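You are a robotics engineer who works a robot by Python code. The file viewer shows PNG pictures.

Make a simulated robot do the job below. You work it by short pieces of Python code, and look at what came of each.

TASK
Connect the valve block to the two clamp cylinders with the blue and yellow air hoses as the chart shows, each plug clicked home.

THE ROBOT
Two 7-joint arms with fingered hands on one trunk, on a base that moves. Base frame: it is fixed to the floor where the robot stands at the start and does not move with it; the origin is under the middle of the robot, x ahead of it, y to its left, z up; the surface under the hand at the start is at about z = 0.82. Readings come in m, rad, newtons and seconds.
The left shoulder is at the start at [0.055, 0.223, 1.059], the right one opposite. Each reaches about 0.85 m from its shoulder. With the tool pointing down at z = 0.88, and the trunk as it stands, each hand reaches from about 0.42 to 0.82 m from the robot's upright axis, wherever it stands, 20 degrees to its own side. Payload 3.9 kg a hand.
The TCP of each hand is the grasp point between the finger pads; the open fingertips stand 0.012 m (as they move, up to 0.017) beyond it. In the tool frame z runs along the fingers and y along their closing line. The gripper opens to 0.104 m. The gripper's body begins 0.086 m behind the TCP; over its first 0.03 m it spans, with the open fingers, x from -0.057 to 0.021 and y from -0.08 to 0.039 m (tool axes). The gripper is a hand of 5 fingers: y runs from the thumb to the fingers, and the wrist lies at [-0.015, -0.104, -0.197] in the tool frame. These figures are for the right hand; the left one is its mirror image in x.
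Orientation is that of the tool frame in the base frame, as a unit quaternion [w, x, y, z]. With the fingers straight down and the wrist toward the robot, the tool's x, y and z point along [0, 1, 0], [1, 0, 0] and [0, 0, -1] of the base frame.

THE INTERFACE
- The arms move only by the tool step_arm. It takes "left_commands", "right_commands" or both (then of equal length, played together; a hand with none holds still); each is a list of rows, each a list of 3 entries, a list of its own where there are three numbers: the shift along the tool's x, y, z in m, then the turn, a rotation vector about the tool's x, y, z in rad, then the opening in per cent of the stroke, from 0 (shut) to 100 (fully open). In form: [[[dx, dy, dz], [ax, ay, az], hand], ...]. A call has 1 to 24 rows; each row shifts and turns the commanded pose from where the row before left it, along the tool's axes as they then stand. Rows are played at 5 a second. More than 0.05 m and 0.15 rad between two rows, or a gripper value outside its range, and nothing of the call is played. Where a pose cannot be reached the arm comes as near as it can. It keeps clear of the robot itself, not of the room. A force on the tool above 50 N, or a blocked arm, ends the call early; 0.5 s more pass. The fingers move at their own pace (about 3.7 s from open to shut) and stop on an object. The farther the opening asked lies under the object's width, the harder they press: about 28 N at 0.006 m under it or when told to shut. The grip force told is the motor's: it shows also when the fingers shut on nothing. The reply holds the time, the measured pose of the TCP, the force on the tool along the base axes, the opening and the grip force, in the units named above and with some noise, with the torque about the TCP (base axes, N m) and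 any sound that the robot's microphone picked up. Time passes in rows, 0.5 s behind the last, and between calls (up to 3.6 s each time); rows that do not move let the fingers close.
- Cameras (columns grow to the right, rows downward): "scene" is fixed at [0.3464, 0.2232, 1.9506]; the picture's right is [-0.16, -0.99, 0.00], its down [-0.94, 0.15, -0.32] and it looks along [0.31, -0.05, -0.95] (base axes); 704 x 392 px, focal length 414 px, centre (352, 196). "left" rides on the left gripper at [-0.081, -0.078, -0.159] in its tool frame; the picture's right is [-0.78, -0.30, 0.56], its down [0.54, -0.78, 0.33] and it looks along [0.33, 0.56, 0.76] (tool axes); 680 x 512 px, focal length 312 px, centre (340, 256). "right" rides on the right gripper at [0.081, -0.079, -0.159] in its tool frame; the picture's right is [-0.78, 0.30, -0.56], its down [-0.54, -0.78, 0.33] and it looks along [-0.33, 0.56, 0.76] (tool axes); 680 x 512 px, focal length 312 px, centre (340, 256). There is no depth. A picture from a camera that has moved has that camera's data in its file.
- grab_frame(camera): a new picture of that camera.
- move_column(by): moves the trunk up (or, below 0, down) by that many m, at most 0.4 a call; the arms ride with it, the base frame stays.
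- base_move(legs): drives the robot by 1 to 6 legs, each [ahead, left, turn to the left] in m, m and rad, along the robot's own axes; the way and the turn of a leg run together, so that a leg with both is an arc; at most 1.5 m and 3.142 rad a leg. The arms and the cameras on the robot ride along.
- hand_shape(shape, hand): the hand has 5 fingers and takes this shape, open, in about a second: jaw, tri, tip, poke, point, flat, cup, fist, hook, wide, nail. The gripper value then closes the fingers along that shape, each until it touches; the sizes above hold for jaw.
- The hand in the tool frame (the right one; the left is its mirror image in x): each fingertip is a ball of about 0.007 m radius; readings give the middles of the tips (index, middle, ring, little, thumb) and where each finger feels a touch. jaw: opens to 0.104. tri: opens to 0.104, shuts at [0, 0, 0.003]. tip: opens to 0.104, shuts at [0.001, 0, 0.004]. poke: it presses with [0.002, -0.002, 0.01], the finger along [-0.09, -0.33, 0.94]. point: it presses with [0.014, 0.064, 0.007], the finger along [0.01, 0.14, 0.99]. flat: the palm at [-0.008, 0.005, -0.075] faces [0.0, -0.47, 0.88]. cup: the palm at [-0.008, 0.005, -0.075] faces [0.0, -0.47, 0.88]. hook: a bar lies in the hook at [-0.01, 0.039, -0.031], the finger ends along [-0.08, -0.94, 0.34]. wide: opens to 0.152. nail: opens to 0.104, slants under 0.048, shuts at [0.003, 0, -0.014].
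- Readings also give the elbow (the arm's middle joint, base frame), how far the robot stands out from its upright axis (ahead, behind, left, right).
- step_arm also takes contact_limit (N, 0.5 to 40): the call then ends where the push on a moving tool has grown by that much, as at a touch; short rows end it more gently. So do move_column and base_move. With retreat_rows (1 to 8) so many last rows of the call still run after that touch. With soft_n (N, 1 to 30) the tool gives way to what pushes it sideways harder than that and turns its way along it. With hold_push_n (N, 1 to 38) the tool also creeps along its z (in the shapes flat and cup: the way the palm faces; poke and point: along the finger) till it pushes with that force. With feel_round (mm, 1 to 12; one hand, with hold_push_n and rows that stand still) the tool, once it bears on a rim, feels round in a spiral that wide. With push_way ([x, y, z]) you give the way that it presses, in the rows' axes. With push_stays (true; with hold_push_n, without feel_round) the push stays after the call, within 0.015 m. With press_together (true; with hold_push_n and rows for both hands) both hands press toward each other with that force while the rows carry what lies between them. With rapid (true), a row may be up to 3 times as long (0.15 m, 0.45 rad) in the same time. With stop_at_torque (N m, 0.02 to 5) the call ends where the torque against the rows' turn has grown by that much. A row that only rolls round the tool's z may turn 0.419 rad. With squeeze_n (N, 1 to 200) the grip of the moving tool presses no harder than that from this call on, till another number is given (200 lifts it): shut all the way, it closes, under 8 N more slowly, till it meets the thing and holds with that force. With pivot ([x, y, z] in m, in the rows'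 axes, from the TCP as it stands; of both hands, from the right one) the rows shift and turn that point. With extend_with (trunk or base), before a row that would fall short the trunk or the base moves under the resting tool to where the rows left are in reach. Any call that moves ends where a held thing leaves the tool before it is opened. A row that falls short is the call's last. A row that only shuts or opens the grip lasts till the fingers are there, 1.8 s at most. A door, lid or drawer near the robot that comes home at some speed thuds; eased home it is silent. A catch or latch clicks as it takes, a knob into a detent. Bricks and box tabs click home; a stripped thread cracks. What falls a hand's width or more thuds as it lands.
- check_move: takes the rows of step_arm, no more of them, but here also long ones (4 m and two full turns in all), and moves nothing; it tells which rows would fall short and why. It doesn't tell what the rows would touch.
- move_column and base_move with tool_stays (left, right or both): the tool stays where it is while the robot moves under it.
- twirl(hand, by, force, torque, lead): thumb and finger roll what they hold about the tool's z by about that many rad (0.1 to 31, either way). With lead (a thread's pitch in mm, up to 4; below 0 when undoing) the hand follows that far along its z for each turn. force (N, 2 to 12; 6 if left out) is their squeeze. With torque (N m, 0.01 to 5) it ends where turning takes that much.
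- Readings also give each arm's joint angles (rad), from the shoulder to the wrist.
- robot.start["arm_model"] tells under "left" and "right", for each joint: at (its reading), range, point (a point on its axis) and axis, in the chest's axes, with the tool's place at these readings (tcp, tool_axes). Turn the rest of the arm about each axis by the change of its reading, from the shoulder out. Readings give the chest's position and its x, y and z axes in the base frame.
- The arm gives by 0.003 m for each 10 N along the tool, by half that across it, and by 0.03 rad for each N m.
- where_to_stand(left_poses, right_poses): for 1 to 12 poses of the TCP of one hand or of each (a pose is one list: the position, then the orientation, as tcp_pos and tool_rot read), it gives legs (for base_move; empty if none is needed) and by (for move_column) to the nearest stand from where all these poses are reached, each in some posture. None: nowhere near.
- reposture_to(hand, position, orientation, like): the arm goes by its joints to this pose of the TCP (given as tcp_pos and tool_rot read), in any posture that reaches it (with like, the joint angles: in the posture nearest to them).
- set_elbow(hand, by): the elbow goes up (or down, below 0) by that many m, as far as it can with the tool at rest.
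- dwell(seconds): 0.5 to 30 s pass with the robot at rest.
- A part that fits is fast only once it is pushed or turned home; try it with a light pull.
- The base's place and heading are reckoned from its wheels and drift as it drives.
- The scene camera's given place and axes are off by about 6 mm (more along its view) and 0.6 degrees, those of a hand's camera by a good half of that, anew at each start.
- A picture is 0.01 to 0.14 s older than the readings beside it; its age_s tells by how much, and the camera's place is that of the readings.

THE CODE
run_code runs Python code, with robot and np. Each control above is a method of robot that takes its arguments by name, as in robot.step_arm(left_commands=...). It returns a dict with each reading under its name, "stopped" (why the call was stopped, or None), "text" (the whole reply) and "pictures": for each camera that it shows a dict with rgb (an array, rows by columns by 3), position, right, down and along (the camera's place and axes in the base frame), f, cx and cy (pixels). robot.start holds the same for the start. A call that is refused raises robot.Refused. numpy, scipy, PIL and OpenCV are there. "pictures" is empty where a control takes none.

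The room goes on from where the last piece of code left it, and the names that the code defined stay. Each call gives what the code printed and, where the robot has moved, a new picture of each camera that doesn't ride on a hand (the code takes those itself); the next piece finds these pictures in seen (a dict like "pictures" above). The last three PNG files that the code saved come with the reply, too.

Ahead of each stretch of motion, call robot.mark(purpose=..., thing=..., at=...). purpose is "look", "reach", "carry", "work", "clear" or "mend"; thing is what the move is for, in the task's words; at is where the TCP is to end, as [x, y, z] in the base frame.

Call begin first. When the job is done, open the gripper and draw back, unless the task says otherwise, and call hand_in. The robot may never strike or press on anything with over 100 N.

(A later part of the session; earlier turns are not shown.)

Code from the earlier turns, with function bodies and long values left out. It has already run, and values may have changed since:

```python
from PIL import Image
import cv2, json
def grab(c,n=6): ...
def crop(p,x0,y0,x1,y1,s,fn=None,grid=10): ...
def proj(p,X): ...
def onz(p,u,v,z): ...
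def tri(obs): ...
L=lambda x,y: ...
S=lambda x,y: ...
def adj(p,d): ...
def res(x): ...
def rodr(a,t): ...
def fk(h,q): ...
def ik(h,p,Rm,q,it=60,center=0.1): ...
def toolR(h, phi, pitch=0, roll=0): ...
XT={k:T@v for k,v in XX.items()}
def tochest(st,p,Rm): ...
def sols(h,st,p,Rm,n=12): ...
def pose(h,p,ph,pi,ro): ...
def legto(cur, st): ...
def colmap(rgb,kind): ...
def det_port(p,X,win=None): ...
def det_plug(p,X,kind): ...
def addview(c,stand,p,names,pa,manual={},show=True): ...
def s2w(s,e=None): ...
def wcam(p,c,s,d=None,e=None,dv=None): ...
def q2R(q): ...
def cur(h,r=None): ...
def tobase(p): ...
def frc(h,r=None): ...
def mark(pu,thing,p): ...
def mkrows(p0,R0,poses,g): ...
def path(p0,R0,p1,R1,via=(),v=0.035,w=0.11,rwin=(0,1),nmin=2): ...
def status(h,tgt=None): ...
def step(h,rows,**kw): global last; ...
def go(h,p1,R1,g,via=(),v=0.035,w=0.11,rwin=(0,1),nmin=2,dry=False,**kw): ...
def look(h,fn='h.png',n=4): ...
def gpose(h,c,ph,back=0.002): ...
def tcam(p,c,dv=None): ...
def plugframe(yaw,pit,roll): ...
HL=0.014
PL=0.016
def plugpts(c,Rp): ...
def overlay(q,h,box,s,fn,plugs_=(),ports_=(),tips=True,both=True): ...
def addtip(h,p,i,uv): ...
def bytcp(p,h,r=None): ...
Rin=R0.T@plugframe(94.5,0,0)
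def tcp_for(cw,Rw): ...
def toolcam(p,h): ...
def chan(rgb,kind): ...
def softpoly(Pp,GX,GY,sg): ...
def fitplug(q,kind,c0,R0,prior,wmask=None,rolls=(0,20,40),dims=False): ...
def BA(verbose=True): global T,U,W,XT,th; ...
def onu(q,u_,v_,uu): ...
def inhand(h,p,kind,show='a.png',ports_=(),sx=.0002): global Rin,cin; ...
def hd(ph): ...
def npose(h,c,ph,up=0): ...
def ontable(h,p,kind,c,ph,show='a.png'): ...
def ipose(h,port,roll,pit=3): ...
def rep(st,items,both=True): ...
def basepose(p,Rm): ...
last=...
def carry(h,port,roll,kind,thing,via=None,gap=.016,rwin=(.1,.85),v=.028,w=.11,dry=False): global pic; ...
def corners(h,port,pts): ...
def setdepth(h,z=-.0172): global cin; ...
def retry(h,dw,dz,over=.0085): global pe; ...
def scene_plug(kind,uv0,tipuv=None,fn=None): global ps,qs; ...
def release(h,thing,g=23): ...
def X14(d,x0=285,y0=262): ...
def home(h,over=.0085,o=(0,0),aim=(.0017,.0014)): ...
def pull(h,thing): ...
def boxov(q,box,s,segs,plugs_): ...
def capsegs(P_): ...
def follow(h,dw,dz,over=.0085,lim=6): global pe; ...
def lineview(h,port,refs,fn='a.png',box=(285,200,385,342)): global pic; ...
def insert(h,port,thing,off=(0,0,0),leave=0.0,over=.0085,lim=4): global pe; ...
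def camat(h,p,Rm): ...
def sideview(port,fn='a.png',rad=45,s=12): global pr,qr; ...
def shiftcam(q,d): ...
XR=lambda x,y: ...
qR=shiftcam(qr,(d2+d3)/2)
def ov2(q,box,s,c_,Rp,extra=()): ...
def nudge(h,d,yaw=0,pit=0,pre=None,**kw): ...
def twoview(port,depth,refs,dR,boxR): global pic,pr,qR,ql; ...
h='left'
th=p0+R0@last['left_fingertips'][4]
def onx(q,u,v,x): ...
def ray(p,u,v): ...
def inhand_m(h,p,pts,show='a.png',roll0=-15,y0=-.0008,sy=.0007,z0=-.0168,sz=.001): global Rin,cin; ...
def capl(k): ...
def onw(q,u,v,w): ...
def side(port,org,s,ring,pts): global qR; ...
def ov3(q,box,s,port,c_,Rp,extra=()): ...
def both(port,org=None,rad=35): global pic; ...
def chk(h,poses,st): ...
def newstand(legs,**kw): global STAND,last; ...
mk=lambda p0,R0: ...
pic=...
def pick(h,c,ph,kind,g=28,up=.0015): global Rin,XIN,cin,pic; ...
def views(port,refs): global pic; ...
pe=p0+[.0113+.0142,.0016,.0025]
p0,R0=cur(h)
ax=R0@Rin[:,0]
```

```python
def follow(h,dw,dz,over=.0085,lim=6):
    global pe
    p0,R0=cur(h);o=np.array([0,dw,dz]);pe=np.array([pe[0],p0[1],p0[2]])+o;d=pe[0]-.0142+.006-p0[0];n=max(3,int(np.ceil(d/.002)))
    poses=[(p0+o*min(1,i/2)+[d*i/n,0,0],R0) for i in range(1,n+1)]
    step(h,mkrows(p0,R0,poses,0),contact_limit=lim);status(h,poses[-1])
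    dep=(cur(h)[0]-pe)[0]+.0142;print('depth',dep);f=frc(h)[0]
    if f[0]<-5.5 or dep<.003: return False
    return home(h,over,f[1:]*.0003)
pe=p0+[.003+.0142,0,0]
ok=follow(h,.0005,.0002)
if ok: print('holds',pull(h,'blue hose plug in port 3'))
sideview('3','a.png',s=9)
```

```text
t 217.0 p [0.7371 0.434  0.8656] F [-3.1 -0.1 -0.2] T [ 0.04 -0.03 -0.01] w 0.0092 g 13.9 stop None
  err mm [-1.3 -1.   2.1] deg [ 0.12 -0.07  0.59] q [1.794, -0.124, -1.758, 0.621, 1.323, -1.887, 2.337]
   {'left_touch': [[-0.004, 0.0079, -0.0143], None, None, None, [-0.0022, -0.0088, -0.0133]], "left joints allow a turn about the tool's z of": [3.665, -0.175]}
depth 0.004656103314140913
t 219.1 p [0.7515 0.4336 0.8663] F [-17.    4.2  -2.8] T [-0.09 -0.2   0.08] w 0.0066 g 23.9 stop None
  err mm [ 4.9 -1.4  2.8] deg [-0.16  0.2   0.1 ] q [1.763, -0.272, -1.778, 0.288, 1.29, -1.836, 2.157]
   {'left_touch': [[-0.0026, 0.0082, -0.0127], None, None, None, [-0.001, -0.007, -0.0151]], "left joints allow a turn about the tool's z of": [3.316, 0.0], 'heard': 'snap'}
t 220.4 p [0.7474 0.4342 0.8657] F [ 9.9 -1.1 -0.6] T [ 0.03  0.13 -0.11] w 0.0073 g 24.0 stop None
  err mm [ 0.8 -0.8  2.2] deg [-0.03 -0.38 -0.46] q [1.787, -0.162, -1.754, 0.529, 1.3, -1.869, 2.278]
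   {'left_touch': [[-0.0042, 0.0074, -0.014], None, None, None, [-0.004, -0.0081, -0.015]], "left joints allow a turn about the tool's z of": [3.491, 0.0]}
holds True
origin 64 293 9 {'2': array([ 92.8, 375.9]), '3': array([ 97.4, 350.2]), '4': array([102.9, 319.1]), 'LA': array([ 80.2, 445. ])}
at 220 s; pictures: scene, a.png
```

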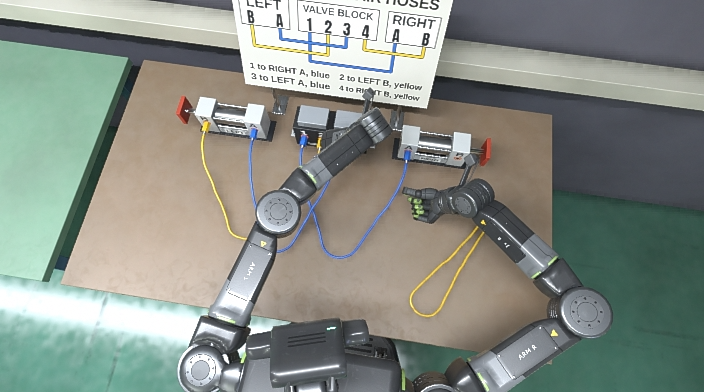

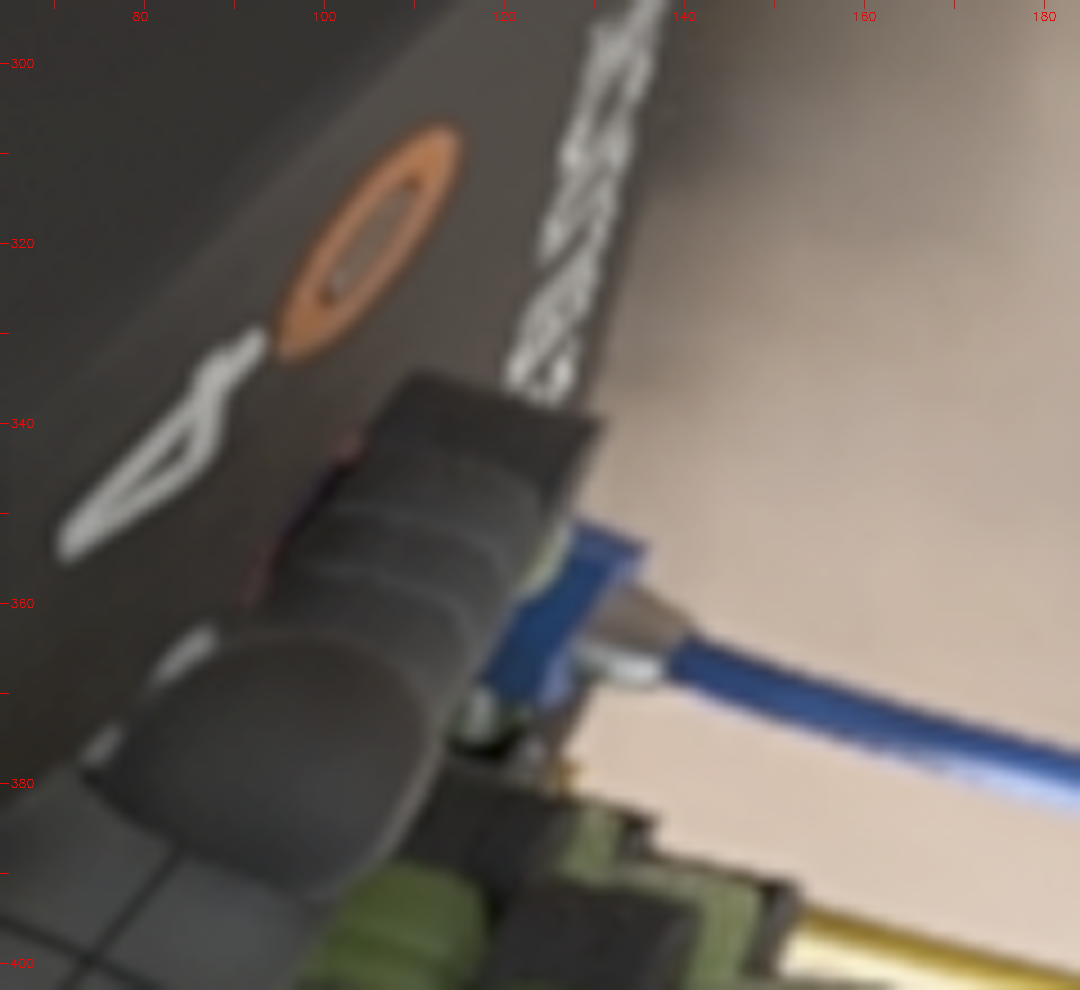

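```python
hr='right';pL1=np.array([.635,.56,.932]);RL1=toolR('left',2,6,66)
pR1=np.array([.589,.048,.865]);RR1=toolR(hr,-20,3,0)
def both_rows():
    p0,R0=cur('left');pr0,Rr0=cur(hr)
    a=path(p0,R0,pL1,RL1,[p0-R0[:,2]*.055+[-.008,-.002,0],[.69,.46,.945]],.03,.11,(.25,1))
    b=path(pr0,Rr0,pR1,RR1,[[.60,.12,.91]],.035,.12,(0,1),len(a))
    return mkrows(p0,R0,a,[20,20]+[28]*(len(a)-2)),mkrows(pr0,Rr0,b,66)
a,b=both_rows();ck=robot.check_move(left_commands=a,right_commands=b)['text'].split('\n')[0];print(len(a),len(b),ck)
if 'every row' in ck:
    release('left','blue hose plug in port 3',20)
    a,b=both_rows();mark('reach','second yellow hose, to part its two plugs',pR1)
    last=robot.step_arm(left_commands=a,right_commands=b);status('left',(pL1,RL1));status(hr,(pR1,RR1))
    h='right';pic=look(h);pl=look('left','b.png');ps=grab('scene',4);qs=tcam(ps,'scene');crop(ps,280,100,560,340,5,'a.png')
```

```text
14 14 every row is in reach
t 221.2 p [0.7468 0.4346 0.8666] F [ 0.5 -0.8  1.1] T [0.06 0.   0.  ] w 0.0161 g 0.1 stop None
   {'left_touch': [[-0.0034, 0.0444, -0.0231], None, None, None, None], "left joints allow a turn about the tool's z of": [3.491, 0.0]}
t 225.5 p [0.6355 0.5606 0.9297] F [-0.2  0.5 -0.6] T [-0.01  0.01  0.  ] w 0.0301 g 0.0 stop None
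  err mm [ 0.5  0.6 -2.3] deg [-0.39 -0.28  0.18] q [1.679, 1.025, -1.379, 1.682, 1.899, -1.33, 2.33]
   {"left joints allow a turn about the tool's z of": [1.396, -1.396], "right joints allow a turn about the tool's z of": [3.665, -2.443]}
t 225.5 p [0.5894 0.0481 0.8665] F [-0.1  0.7 -0.7] T [-0.04 -0.    0.  ] w 0.0692 g 0.0 stop None
  err mm [0.4 0.1 1.5] deg [-0.26  0.08 -0.07] q [2.173, 0.679, -2.21, 1.712, -1.517, 1.798, -0.321]
   {"left joints allow a turn about the tool's z of": [1.396, -1.396], "right joints allow a turn about the tool's z of": [3.665, -2.443]}
at 225 s; pictures: scene, h.png, b.png, a.png
```

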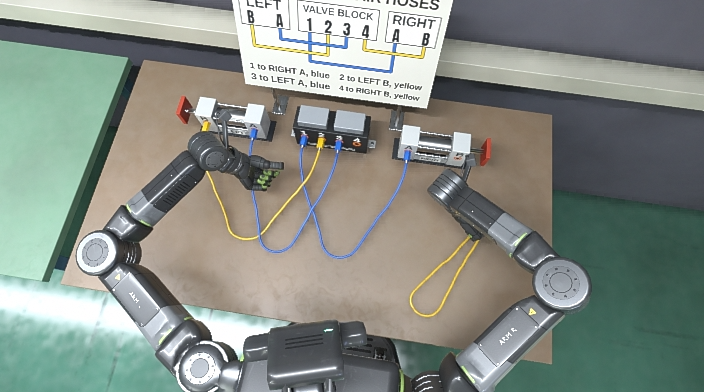

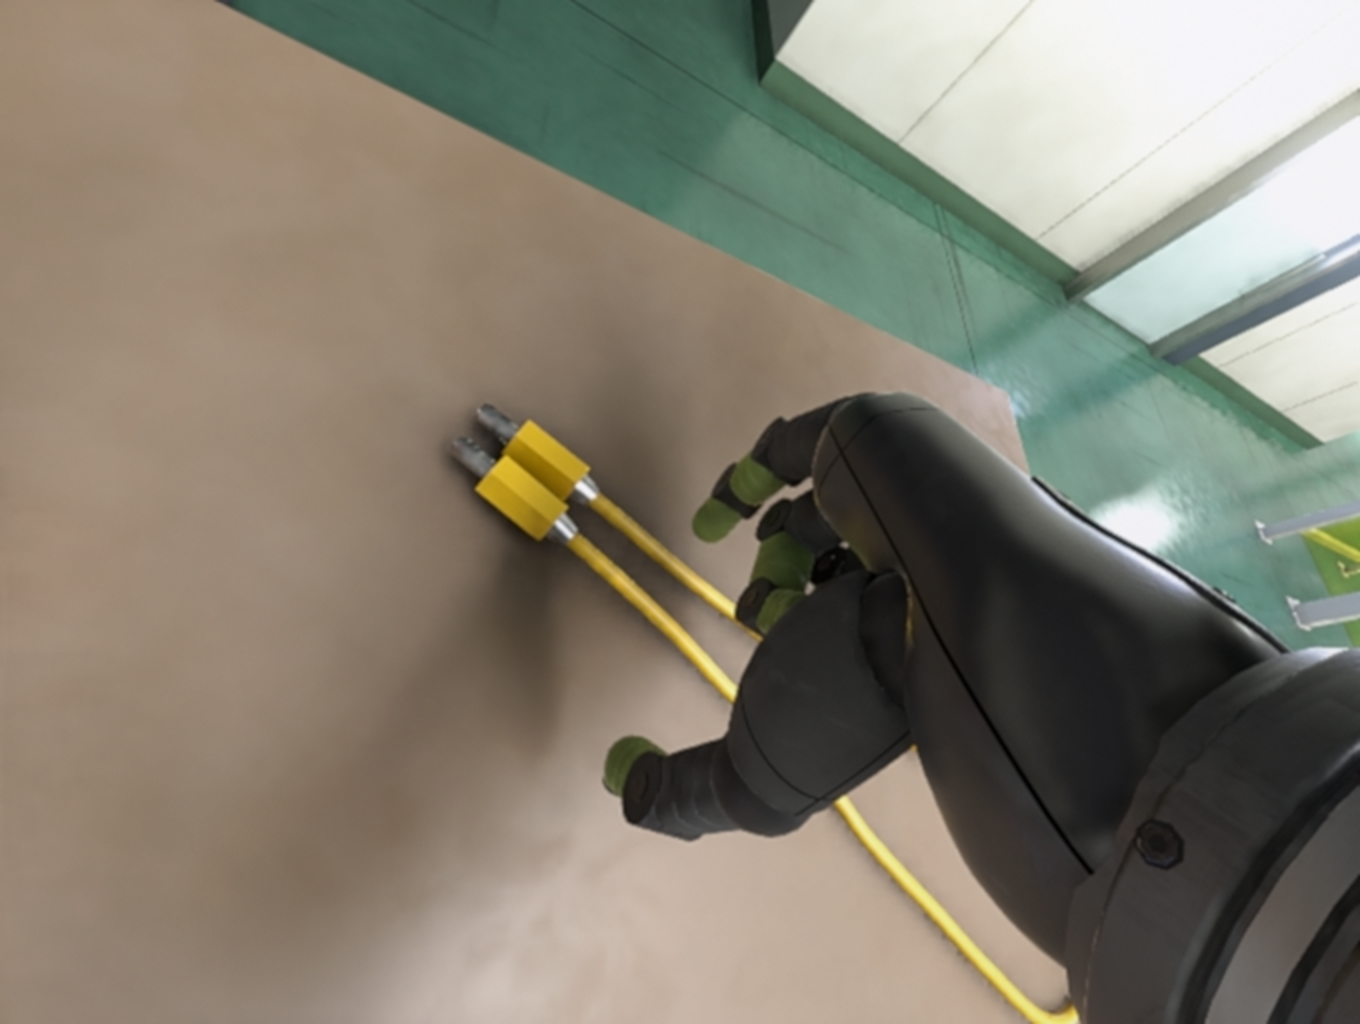

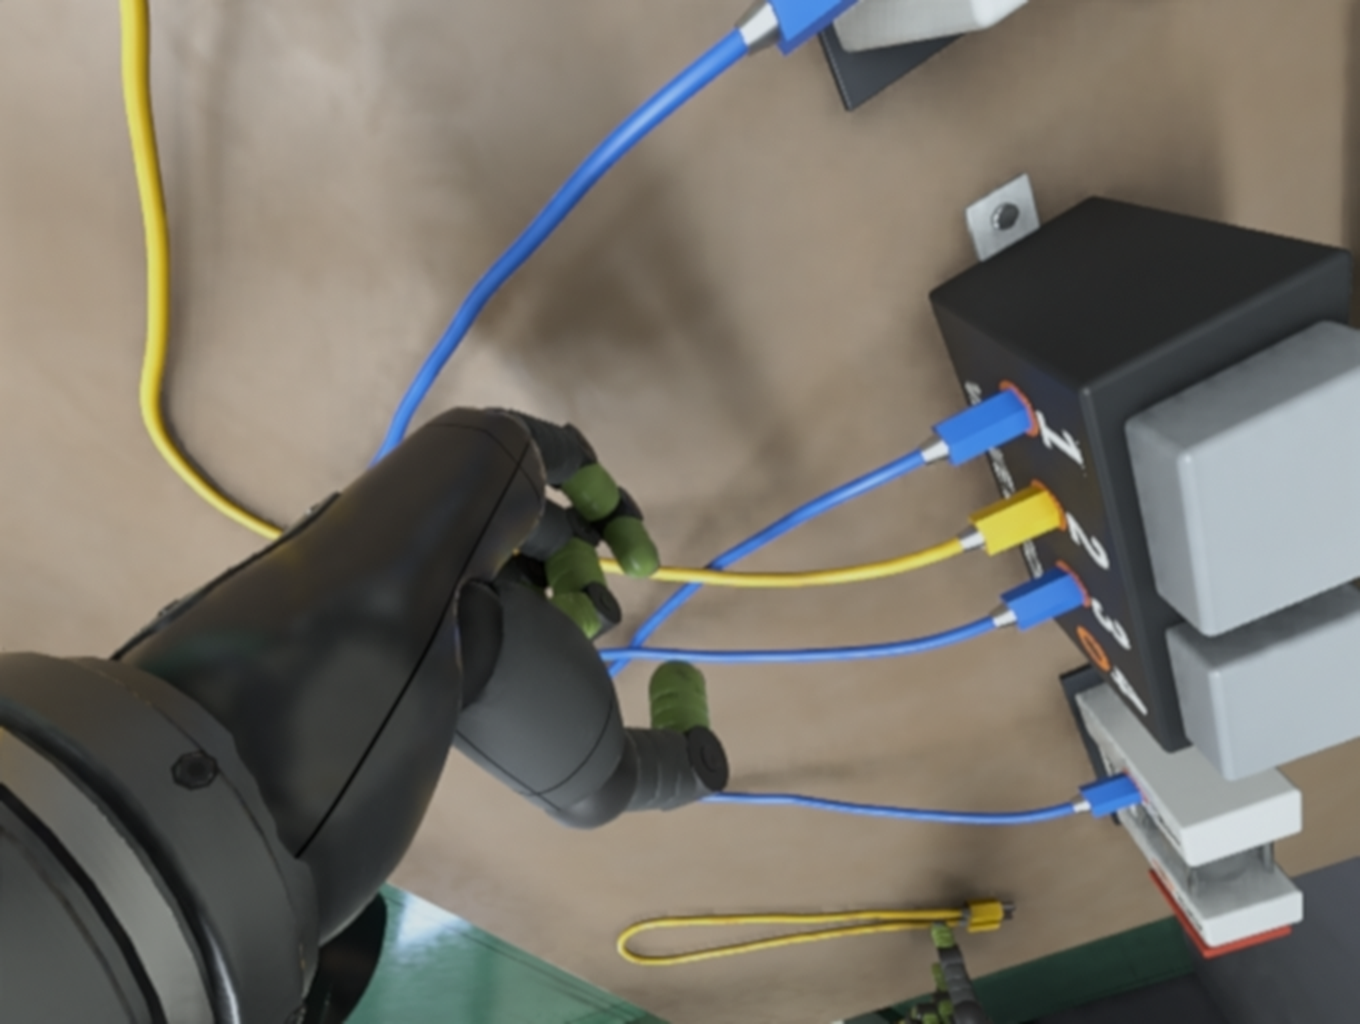

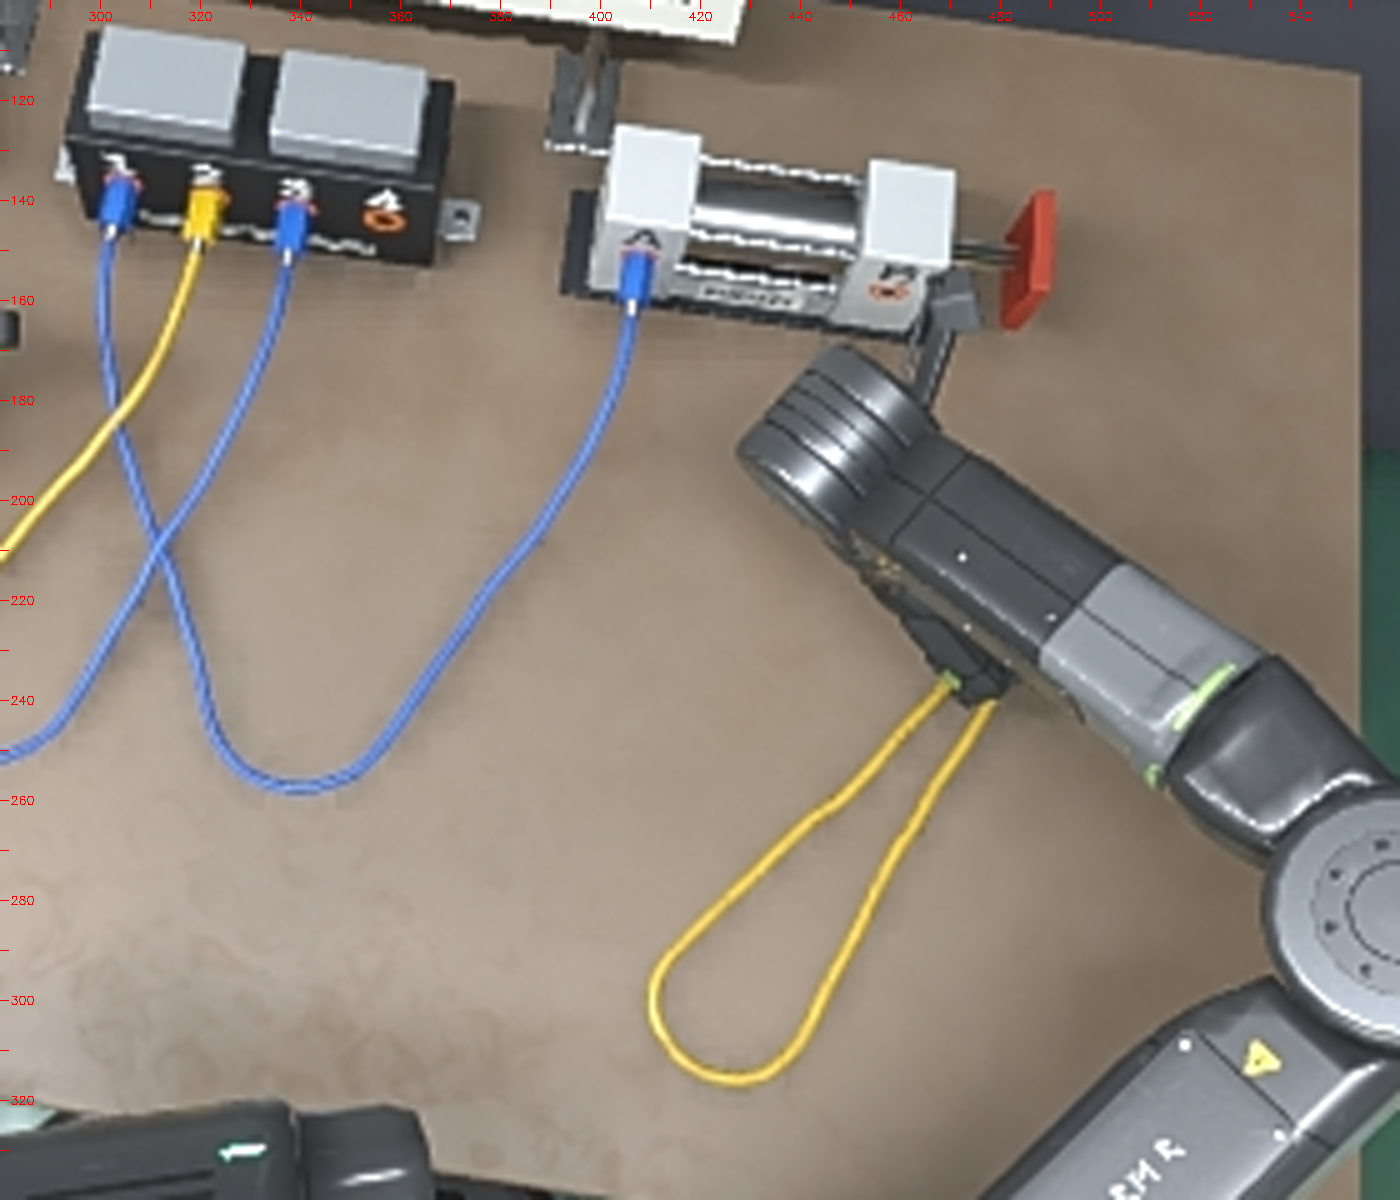

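```python
q=tcam(bytcp(pic,h),h);M={}
for n,(u_,v_,z_) in dict(y3c=(521,498,.830),y3tip=(455,445,.830),y3col=(574,540,.830),y3h=(620,580,.829),y3h2=(670,628,.828),y4c=(547,460,.830),y4tip=(481,409,.83),y4col=(596,501,.83),y4h=(645,542,.829),y4h2=(695,583,.828)).items():
    M[n]=onz(q,u_/2,v_/2,z_);print(n,M[n])
p0,R0=cur(h);th_=p0+R0@last['right_fingertips'][4];ix=p0+R0@last['right_fingertips'][0];print('thumb',th_,'index',ix,last['right_fingertips'])
print({n:np.round(1000*R0.T@(X-ix))[:2] for n,X in M.items()})
im=cv2.resize(pic['rgb'],None,fx=6,fy=6,interpolation=cv2.INTER_CUBIC)
for c_ in (th_,ix):
    pts=np.array([proj(q,np.array([c_[0]+.007*np.cos(a),c_[1]+.007*np.sin(a),.829])) for a in np.linspace(0,6.3,30)])
    cv2.polylines(im,[((pts)*6).astype(np.int32)],True,(255,0,0),2)
Image.fromarray(im[1100:2200,1200:2500]).save('a.png');print(np.degrees(th) if np.ndim(th)==0 else 'th overwritten')
```

```text
y3c [ 0.632  -0.0017  0.83  ]
y3tip [ 0.657 -0.016  0.83 ]
y3col [0.6109 0.01   0.83  ]
y3h [0.5914 0.0216 0.829 ]
y3h2 [0.5693 0.0366 0.828 ]
y4c [ 0.624  -0.0197  0.83  ]
y4tip [ 0.6504 -0.0334  0.83  ]
y4col [ 0.6033 -0.0077  0.83  ]
y4h [0.5813 0.0042 0.829 ]
y4h2 [0.5578 0.0167 0.828 ]
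thumb [0.6033 0.088  0.865 ] index [0.5755 0.0096 0.8649] [[0.0, 0.0409, 0.0018], [-0.0092, -0.0041, -0.0471], [-0.025, -0.0066, -0.0548], [-0.0357, -0.0081, -0.062], [-0.0007, -0.0423, 0.0013]]
{'y3c': array([55., -9.]), 'y3tip': array([83., -4.]), 'y3col': array([ 31., -13.]), 'y3h': array([  9., -17.]), 'y3h2': array([-17., -23.]), 'y4c': array([54., 11.]), 'y4tip': array([83., 14.]), 'y4col': array([30.,  7.]), 'y4h': array([5., 3.]), 'y4h2': array([-21.,  -1.])}
-18.42383476376002
at 225 s; pictures: a.png
```

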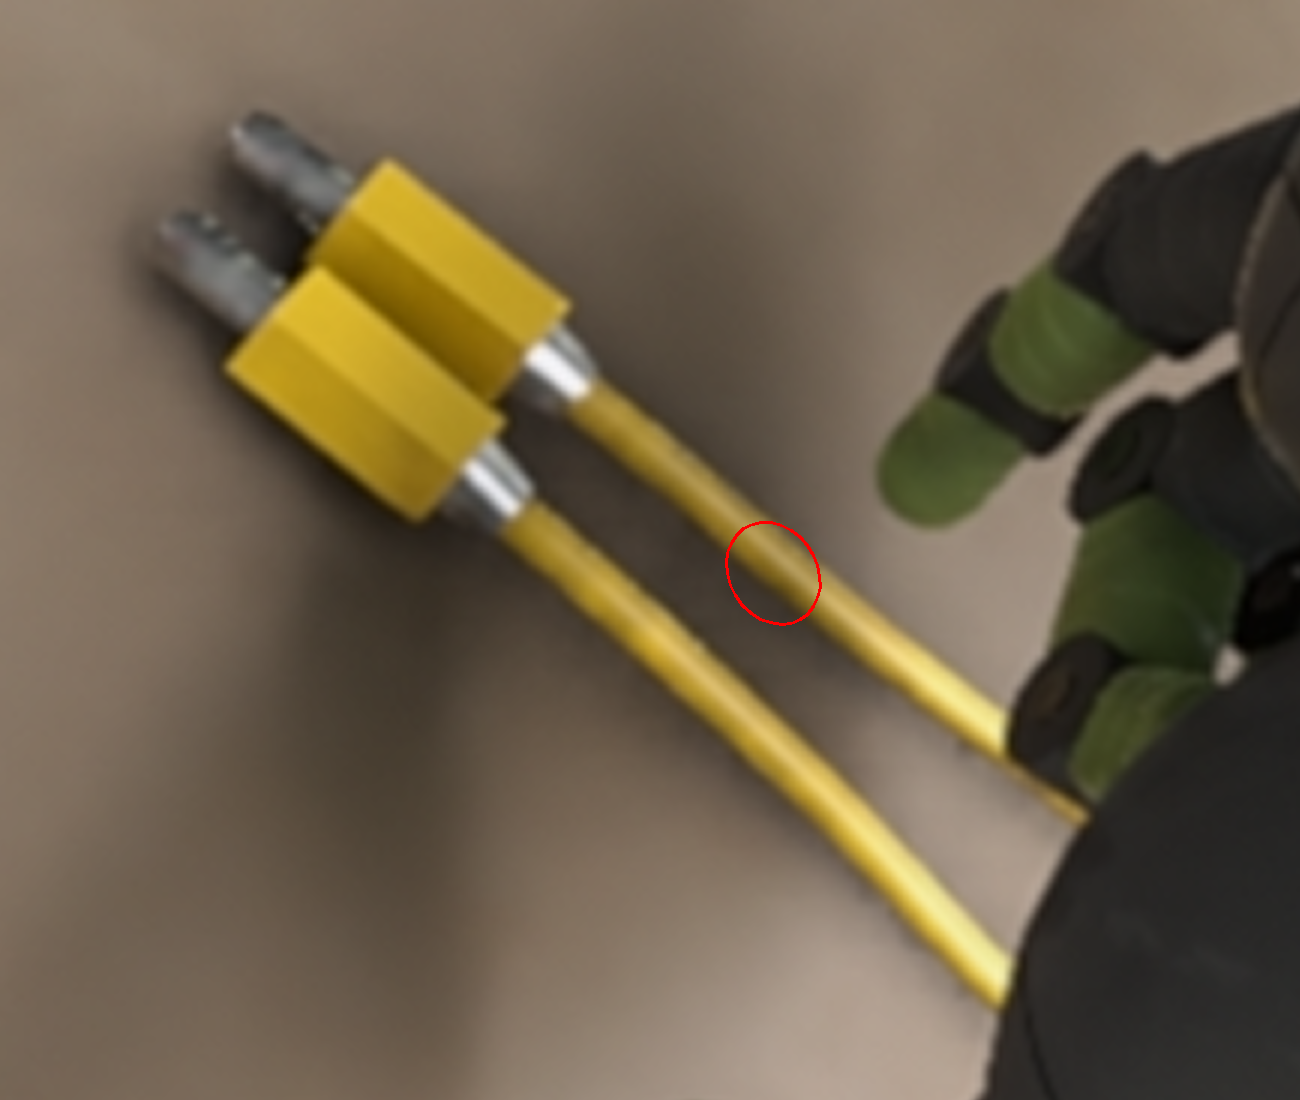

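```python
phy=-29;R1=toolR(h,phy,3,0);ph_l=hd(phy+90)
pa=np.array([.5925,.0095,0])-R1@[0,.041,.0018];pa[2]=.8335
pb=M['y3c']-.028*hd(phy)-.012*ph_l;pb[2]=.8335
mark('work','second yellow hose: ease its two plugs apart',pb)
go(h,pa,R1,66,via=[pa+[0,0,.022],pa+[0,0,.012]],v=.012,rwin=(0,.7),contact_limit=2.5)
pic=look(h,'a.png')
if last['stopped'] is None and abs(frc(h)[0][2])<1.8:
    p0,R0=cur(h);pb[2]=.8332
    go(h,pb,R1,85,v=.011);pic=look(h)
```

```text
t 227.7 p [0.6117 0.0456 0.8336] F [ 0.5 -0.  -0.2] T [-0.03  0.02  0.  ] w 0.0692 g 0.0 stop None
  err mm [-0.6  0.2  0.1] deg [ 0.28 -0.26  0.05] q [2.063, 0.618, -2.203, 1.529, -1.482, 1.772, -0.264]
   {"right joints allow a turn about the tool's z of": [3.491, -2.618]}
t 229.3 p [0.6021 0.0001 0.8335] F [-0.3  0.2  0.6] T [-0.    0.04  0.  ] w 0.0873 g 0.0 stop None
  err mm [ 0.4 -1.3  0.3] deg [-0.26  0.25  0.14] q [2.087, 0.719, -2.236, 1.56, -1.541, 1.768, -0.33]
   {"right joints allow a turn about the tool's z of": [3.665, -2.443]}
at 229 s; pictures: scene, a.png, h.png
```

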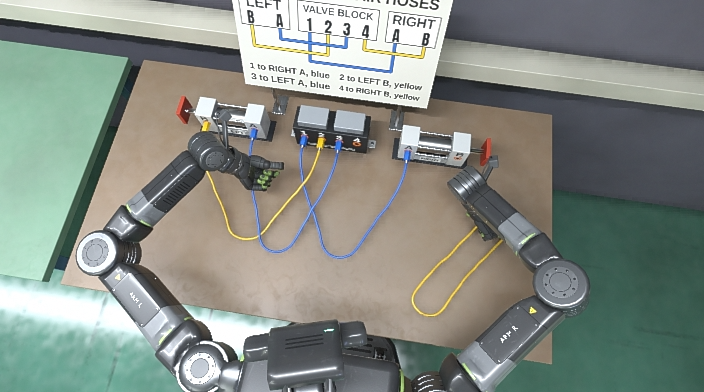

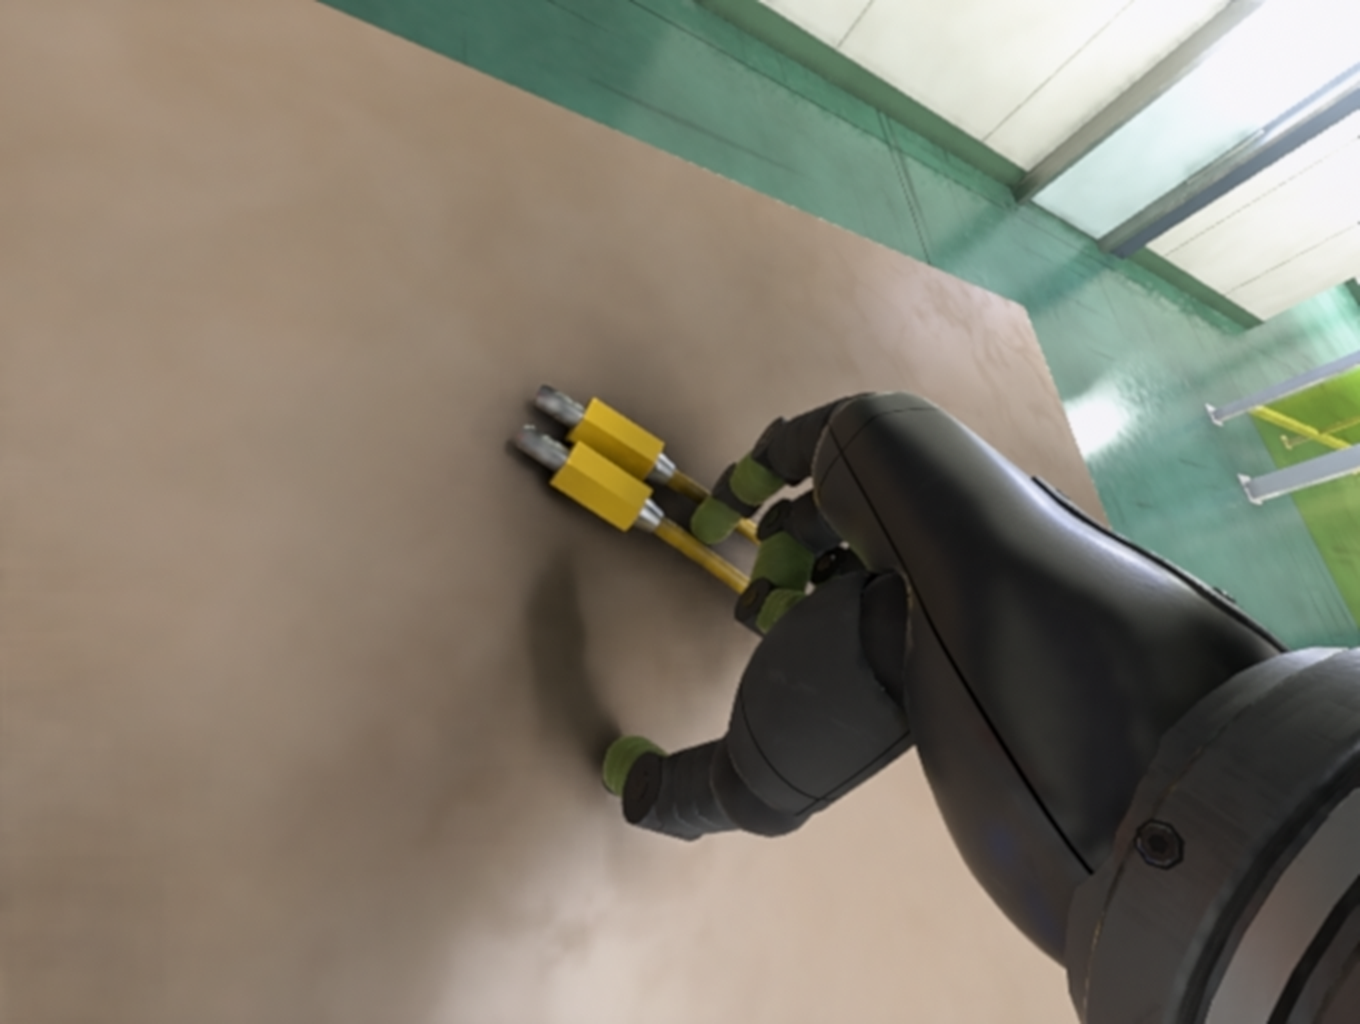

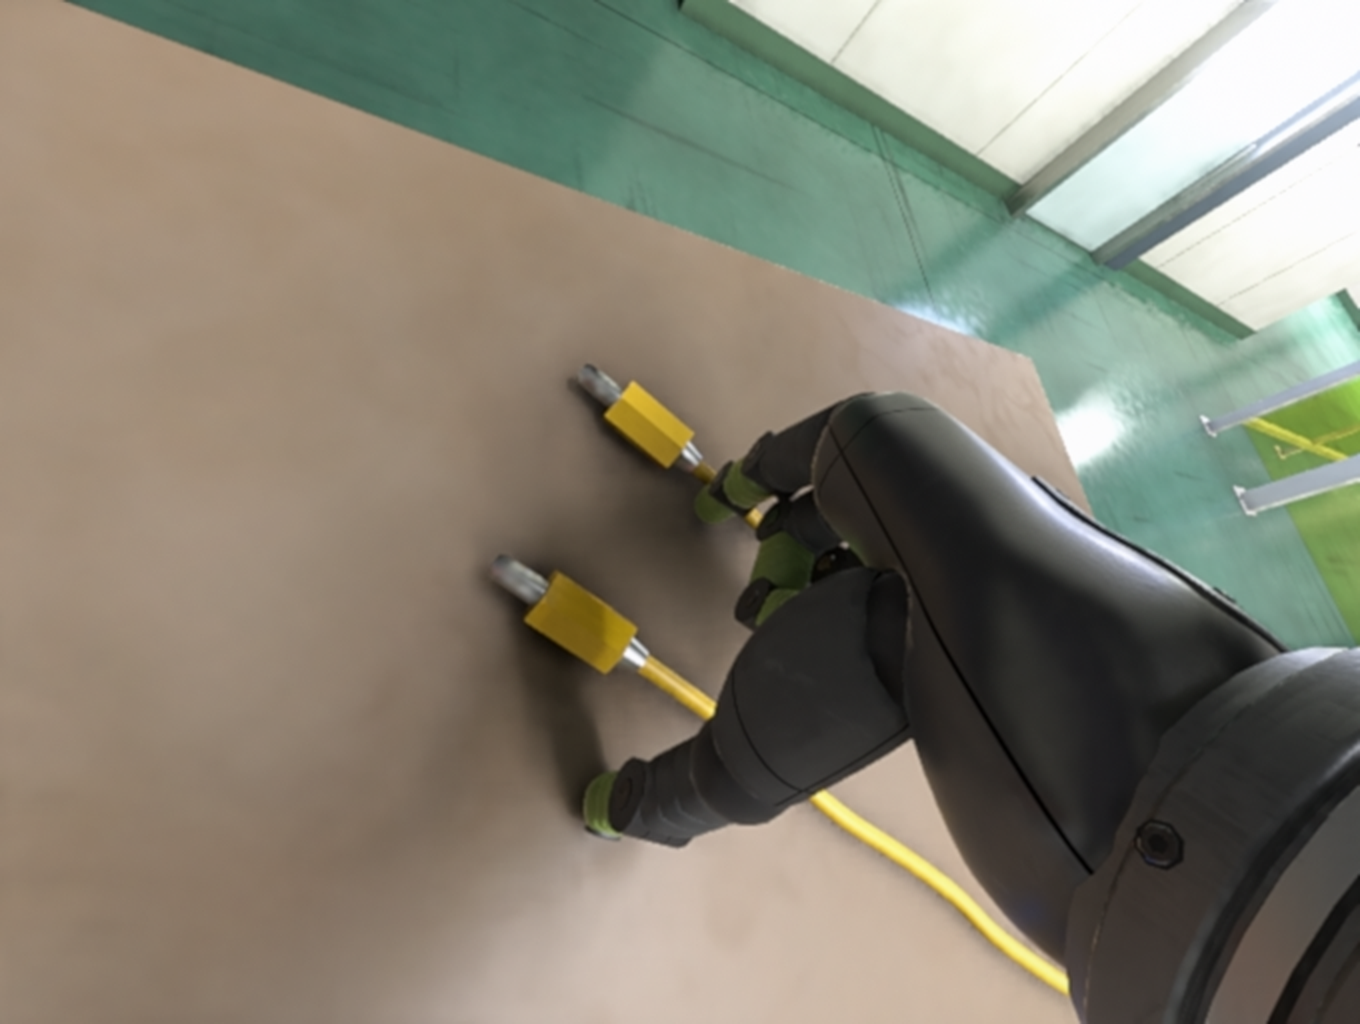

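```python
q=tcam(bytcp(pic,h),h)
cy3,phy3=ontable(h,pic,'y',onz(q,581/2,622/2,.83),-30,'a.png');cy4,phy4=ontable(h,pic,'y',onz(q,649/2,425/2,.83),-40,'b.png')
print('apart',np.linalg.norm(cy3-cy4))
mark('reach','second yellow hose plug',npose(h,cy3,phy3)[0])
go(h,*npose(h,cy3,phy3,.020),28,nmin=8)
pic=look(h);cy3,phy3=ontable(h,pic,'y',cy3,phy3,'a.png');cy4,phy4=ontable(h,pic,'y',cy4,phy4,'b.png')
```

```text
plug [ 0.6323 -0.0035  0.83  ] moved [ 0.6 -0.5 -0. ] yaw -33.5 roll -0.9 cost 150
plug [ 0.6007 -0.0728  0.83  ] moved [ 0.9  0.8 -0. ] yaw -37.2 roll 1.0 cost 161
apart 0.07614780704035919
t 231.3 p [ 0.6277 -0.0012  0.8332] F [ 0.2 -0.8  0. ] T [ 0.03 -0.01 -0.01] w 0.029 g 0.0 stop None
  err mm [-0.5  0.8 -0.3] deg [ 0.09 -0.12 -0.07] q [2.07, 0.644, -2.255, 1.431, -1.517, 1.759, -0.297]
   {"right joints allow a turn about the tool's z of": [3.491, -2.443]}
plug [ 0.6318 -0.0034  0.83  ] moved [-0.5  0.1  0. ] yaw -34.7 roll -3.1 cost 394
plug [ 0.6002 -0.0725  0.83  ] moved [-0.4  0.3 -0. ] yaw -37.8 roll 0.7 cost 98
at 231 s; pictures: scene, h.png, a.png, b.png
```

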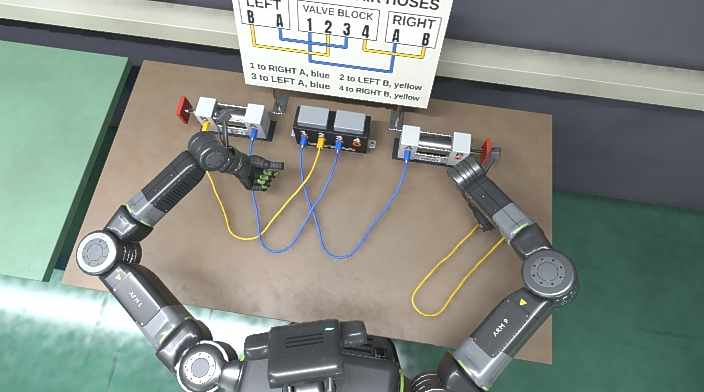

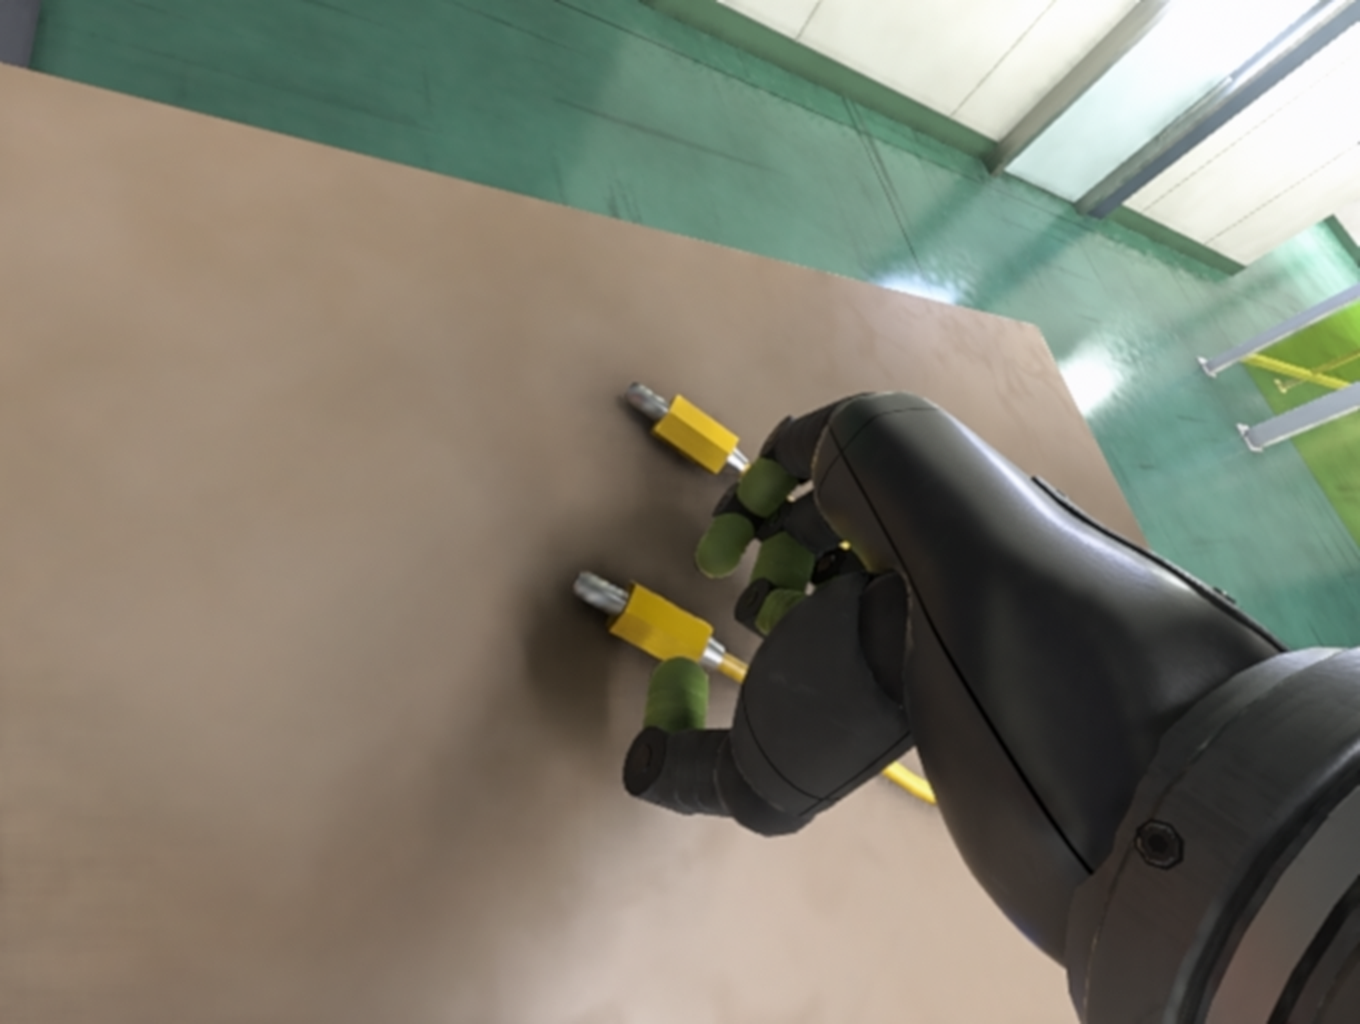

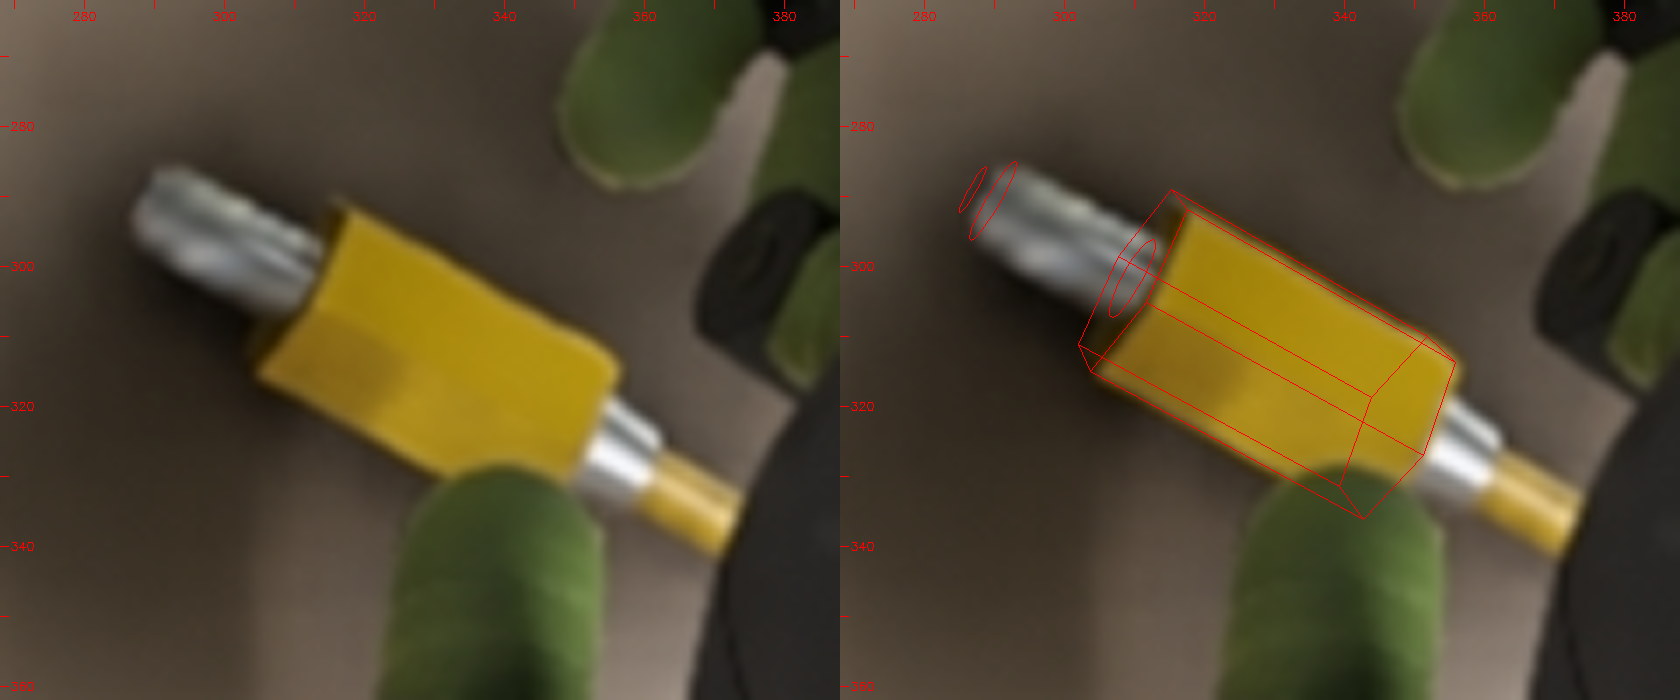

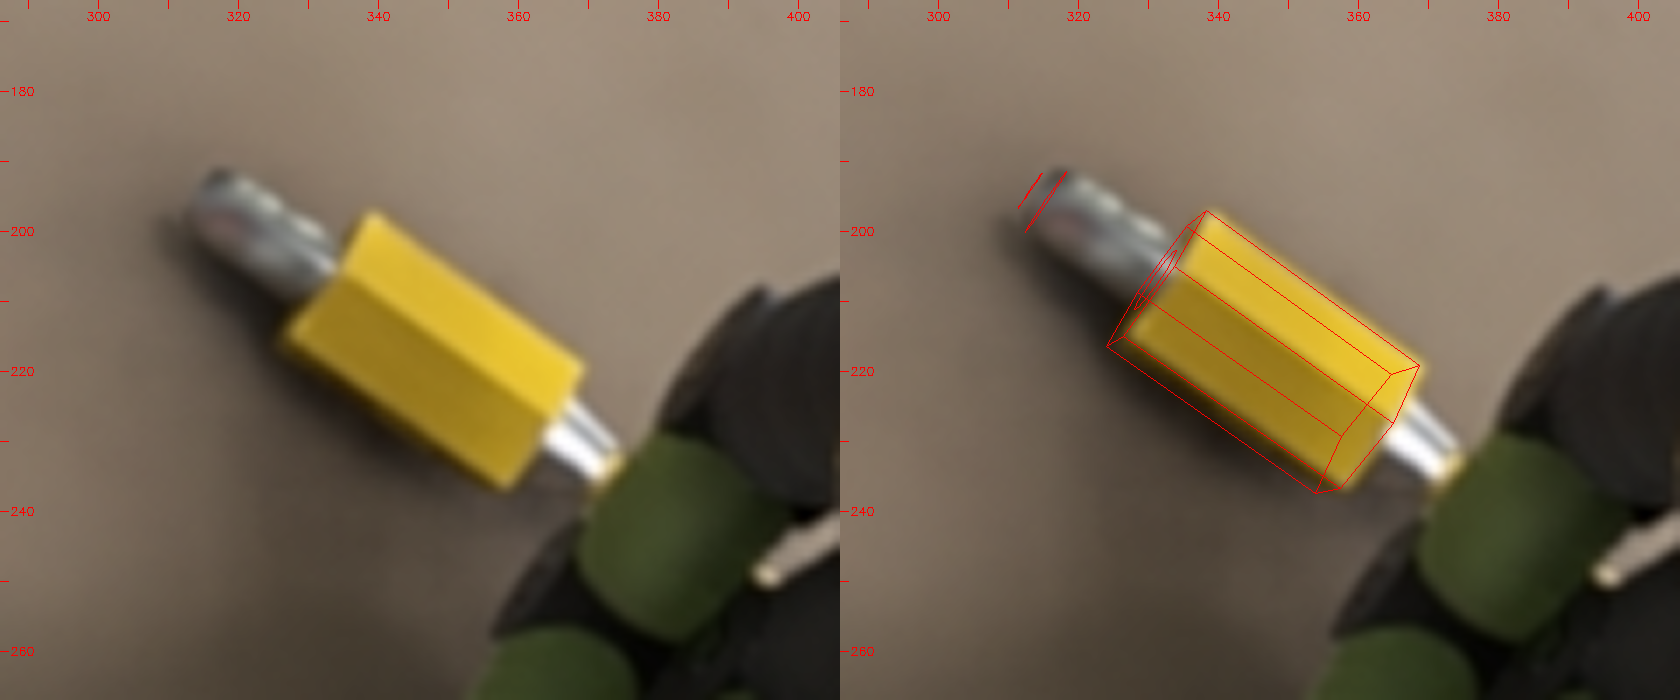

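```python
pick(h,cy3-[.0005,0,0],-34,'y',up=.0015)
p0,R0=cur(h)
V4=[p0+[-.005,.03,.11],[.64,.18,.98],[.64,.33,.965],[.655,.385,.905]]
carry(h,'4',32,'y','x',via=V4,rwin=(.12,.8),v=.032,dry=True)
```

```text
t 232.4 p [ 0.6268 -0.0021  0.8152] F [-0.4  0.1 -0.1] T [ 0.01 -0.01  0.01] w 0.029 g 0.2 stop None
  err mm [-0.4 -0.1  0.2] deg [ 0.   -0.12 -0.13] q [2.033, 0.641, -2.258, 1.421, -1.525, 1.735, -0.279]
   {"right joints allow a turn about the tool's z of": [3.491, -2.443]}
t 234.0 p [ 0.6288 -0.002   0.8138] F [-0.6 -0.5  4.6] T [ 0.11 -0.01  0.02] w 0.0294 g 0.1 stop None
   {'left_mean force': [0.06, -0.09, 0.02], 'right_mean force': [-0.13, 0.43, 2.77], 'right_touch': [[0.0063, 0.0184, -0.0059], [-0.0074, 0.0032, -0.0232], None, None, [-0.0032, -0.0239, -0.0082]], "right joints allow a turn about the tool's z of": [3.491, -2.443]}
t 235.7 p [ 0.629  -0.0016  0.8133] F [1.  0.7 1.8] T [-0.02 -0.02 -0.01] w 0.0135 g 5.2 stop None
  err mm [ 1.8  0.3 -0.2] deg [ 0.09 -0.24  0.03] q [2.028, 0.641, -2.257, 1.419, -1.529, 1.728, -0.279]
   {'right_touch': [[0.0025, 0.0091, -0.0145], None, None, None, [0.0027, -0.011, -0.0144]], "right joints allow a turn about the tool's z of": [3.491, -2.443]}
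[[ 0.0039  0.0132 -0.0137]
 [ 0.0033 -0.0151 -0.0153]]
expected [ 0.0047  0.0004 -0.0163]
cin [ 0.0059 -0.0003 -0.0162] yaw,pitch,roll in hand [ -1.8  -2.3 -17. ] cost 184
  centre [ 0.6327 -0.0035  0.8301] tip [ 0.657  -0.0209  0.8321] yaw,pitch [-35.7   3.9]
21 every row is in reach
at 236 s; pictures: scene, a.png
```

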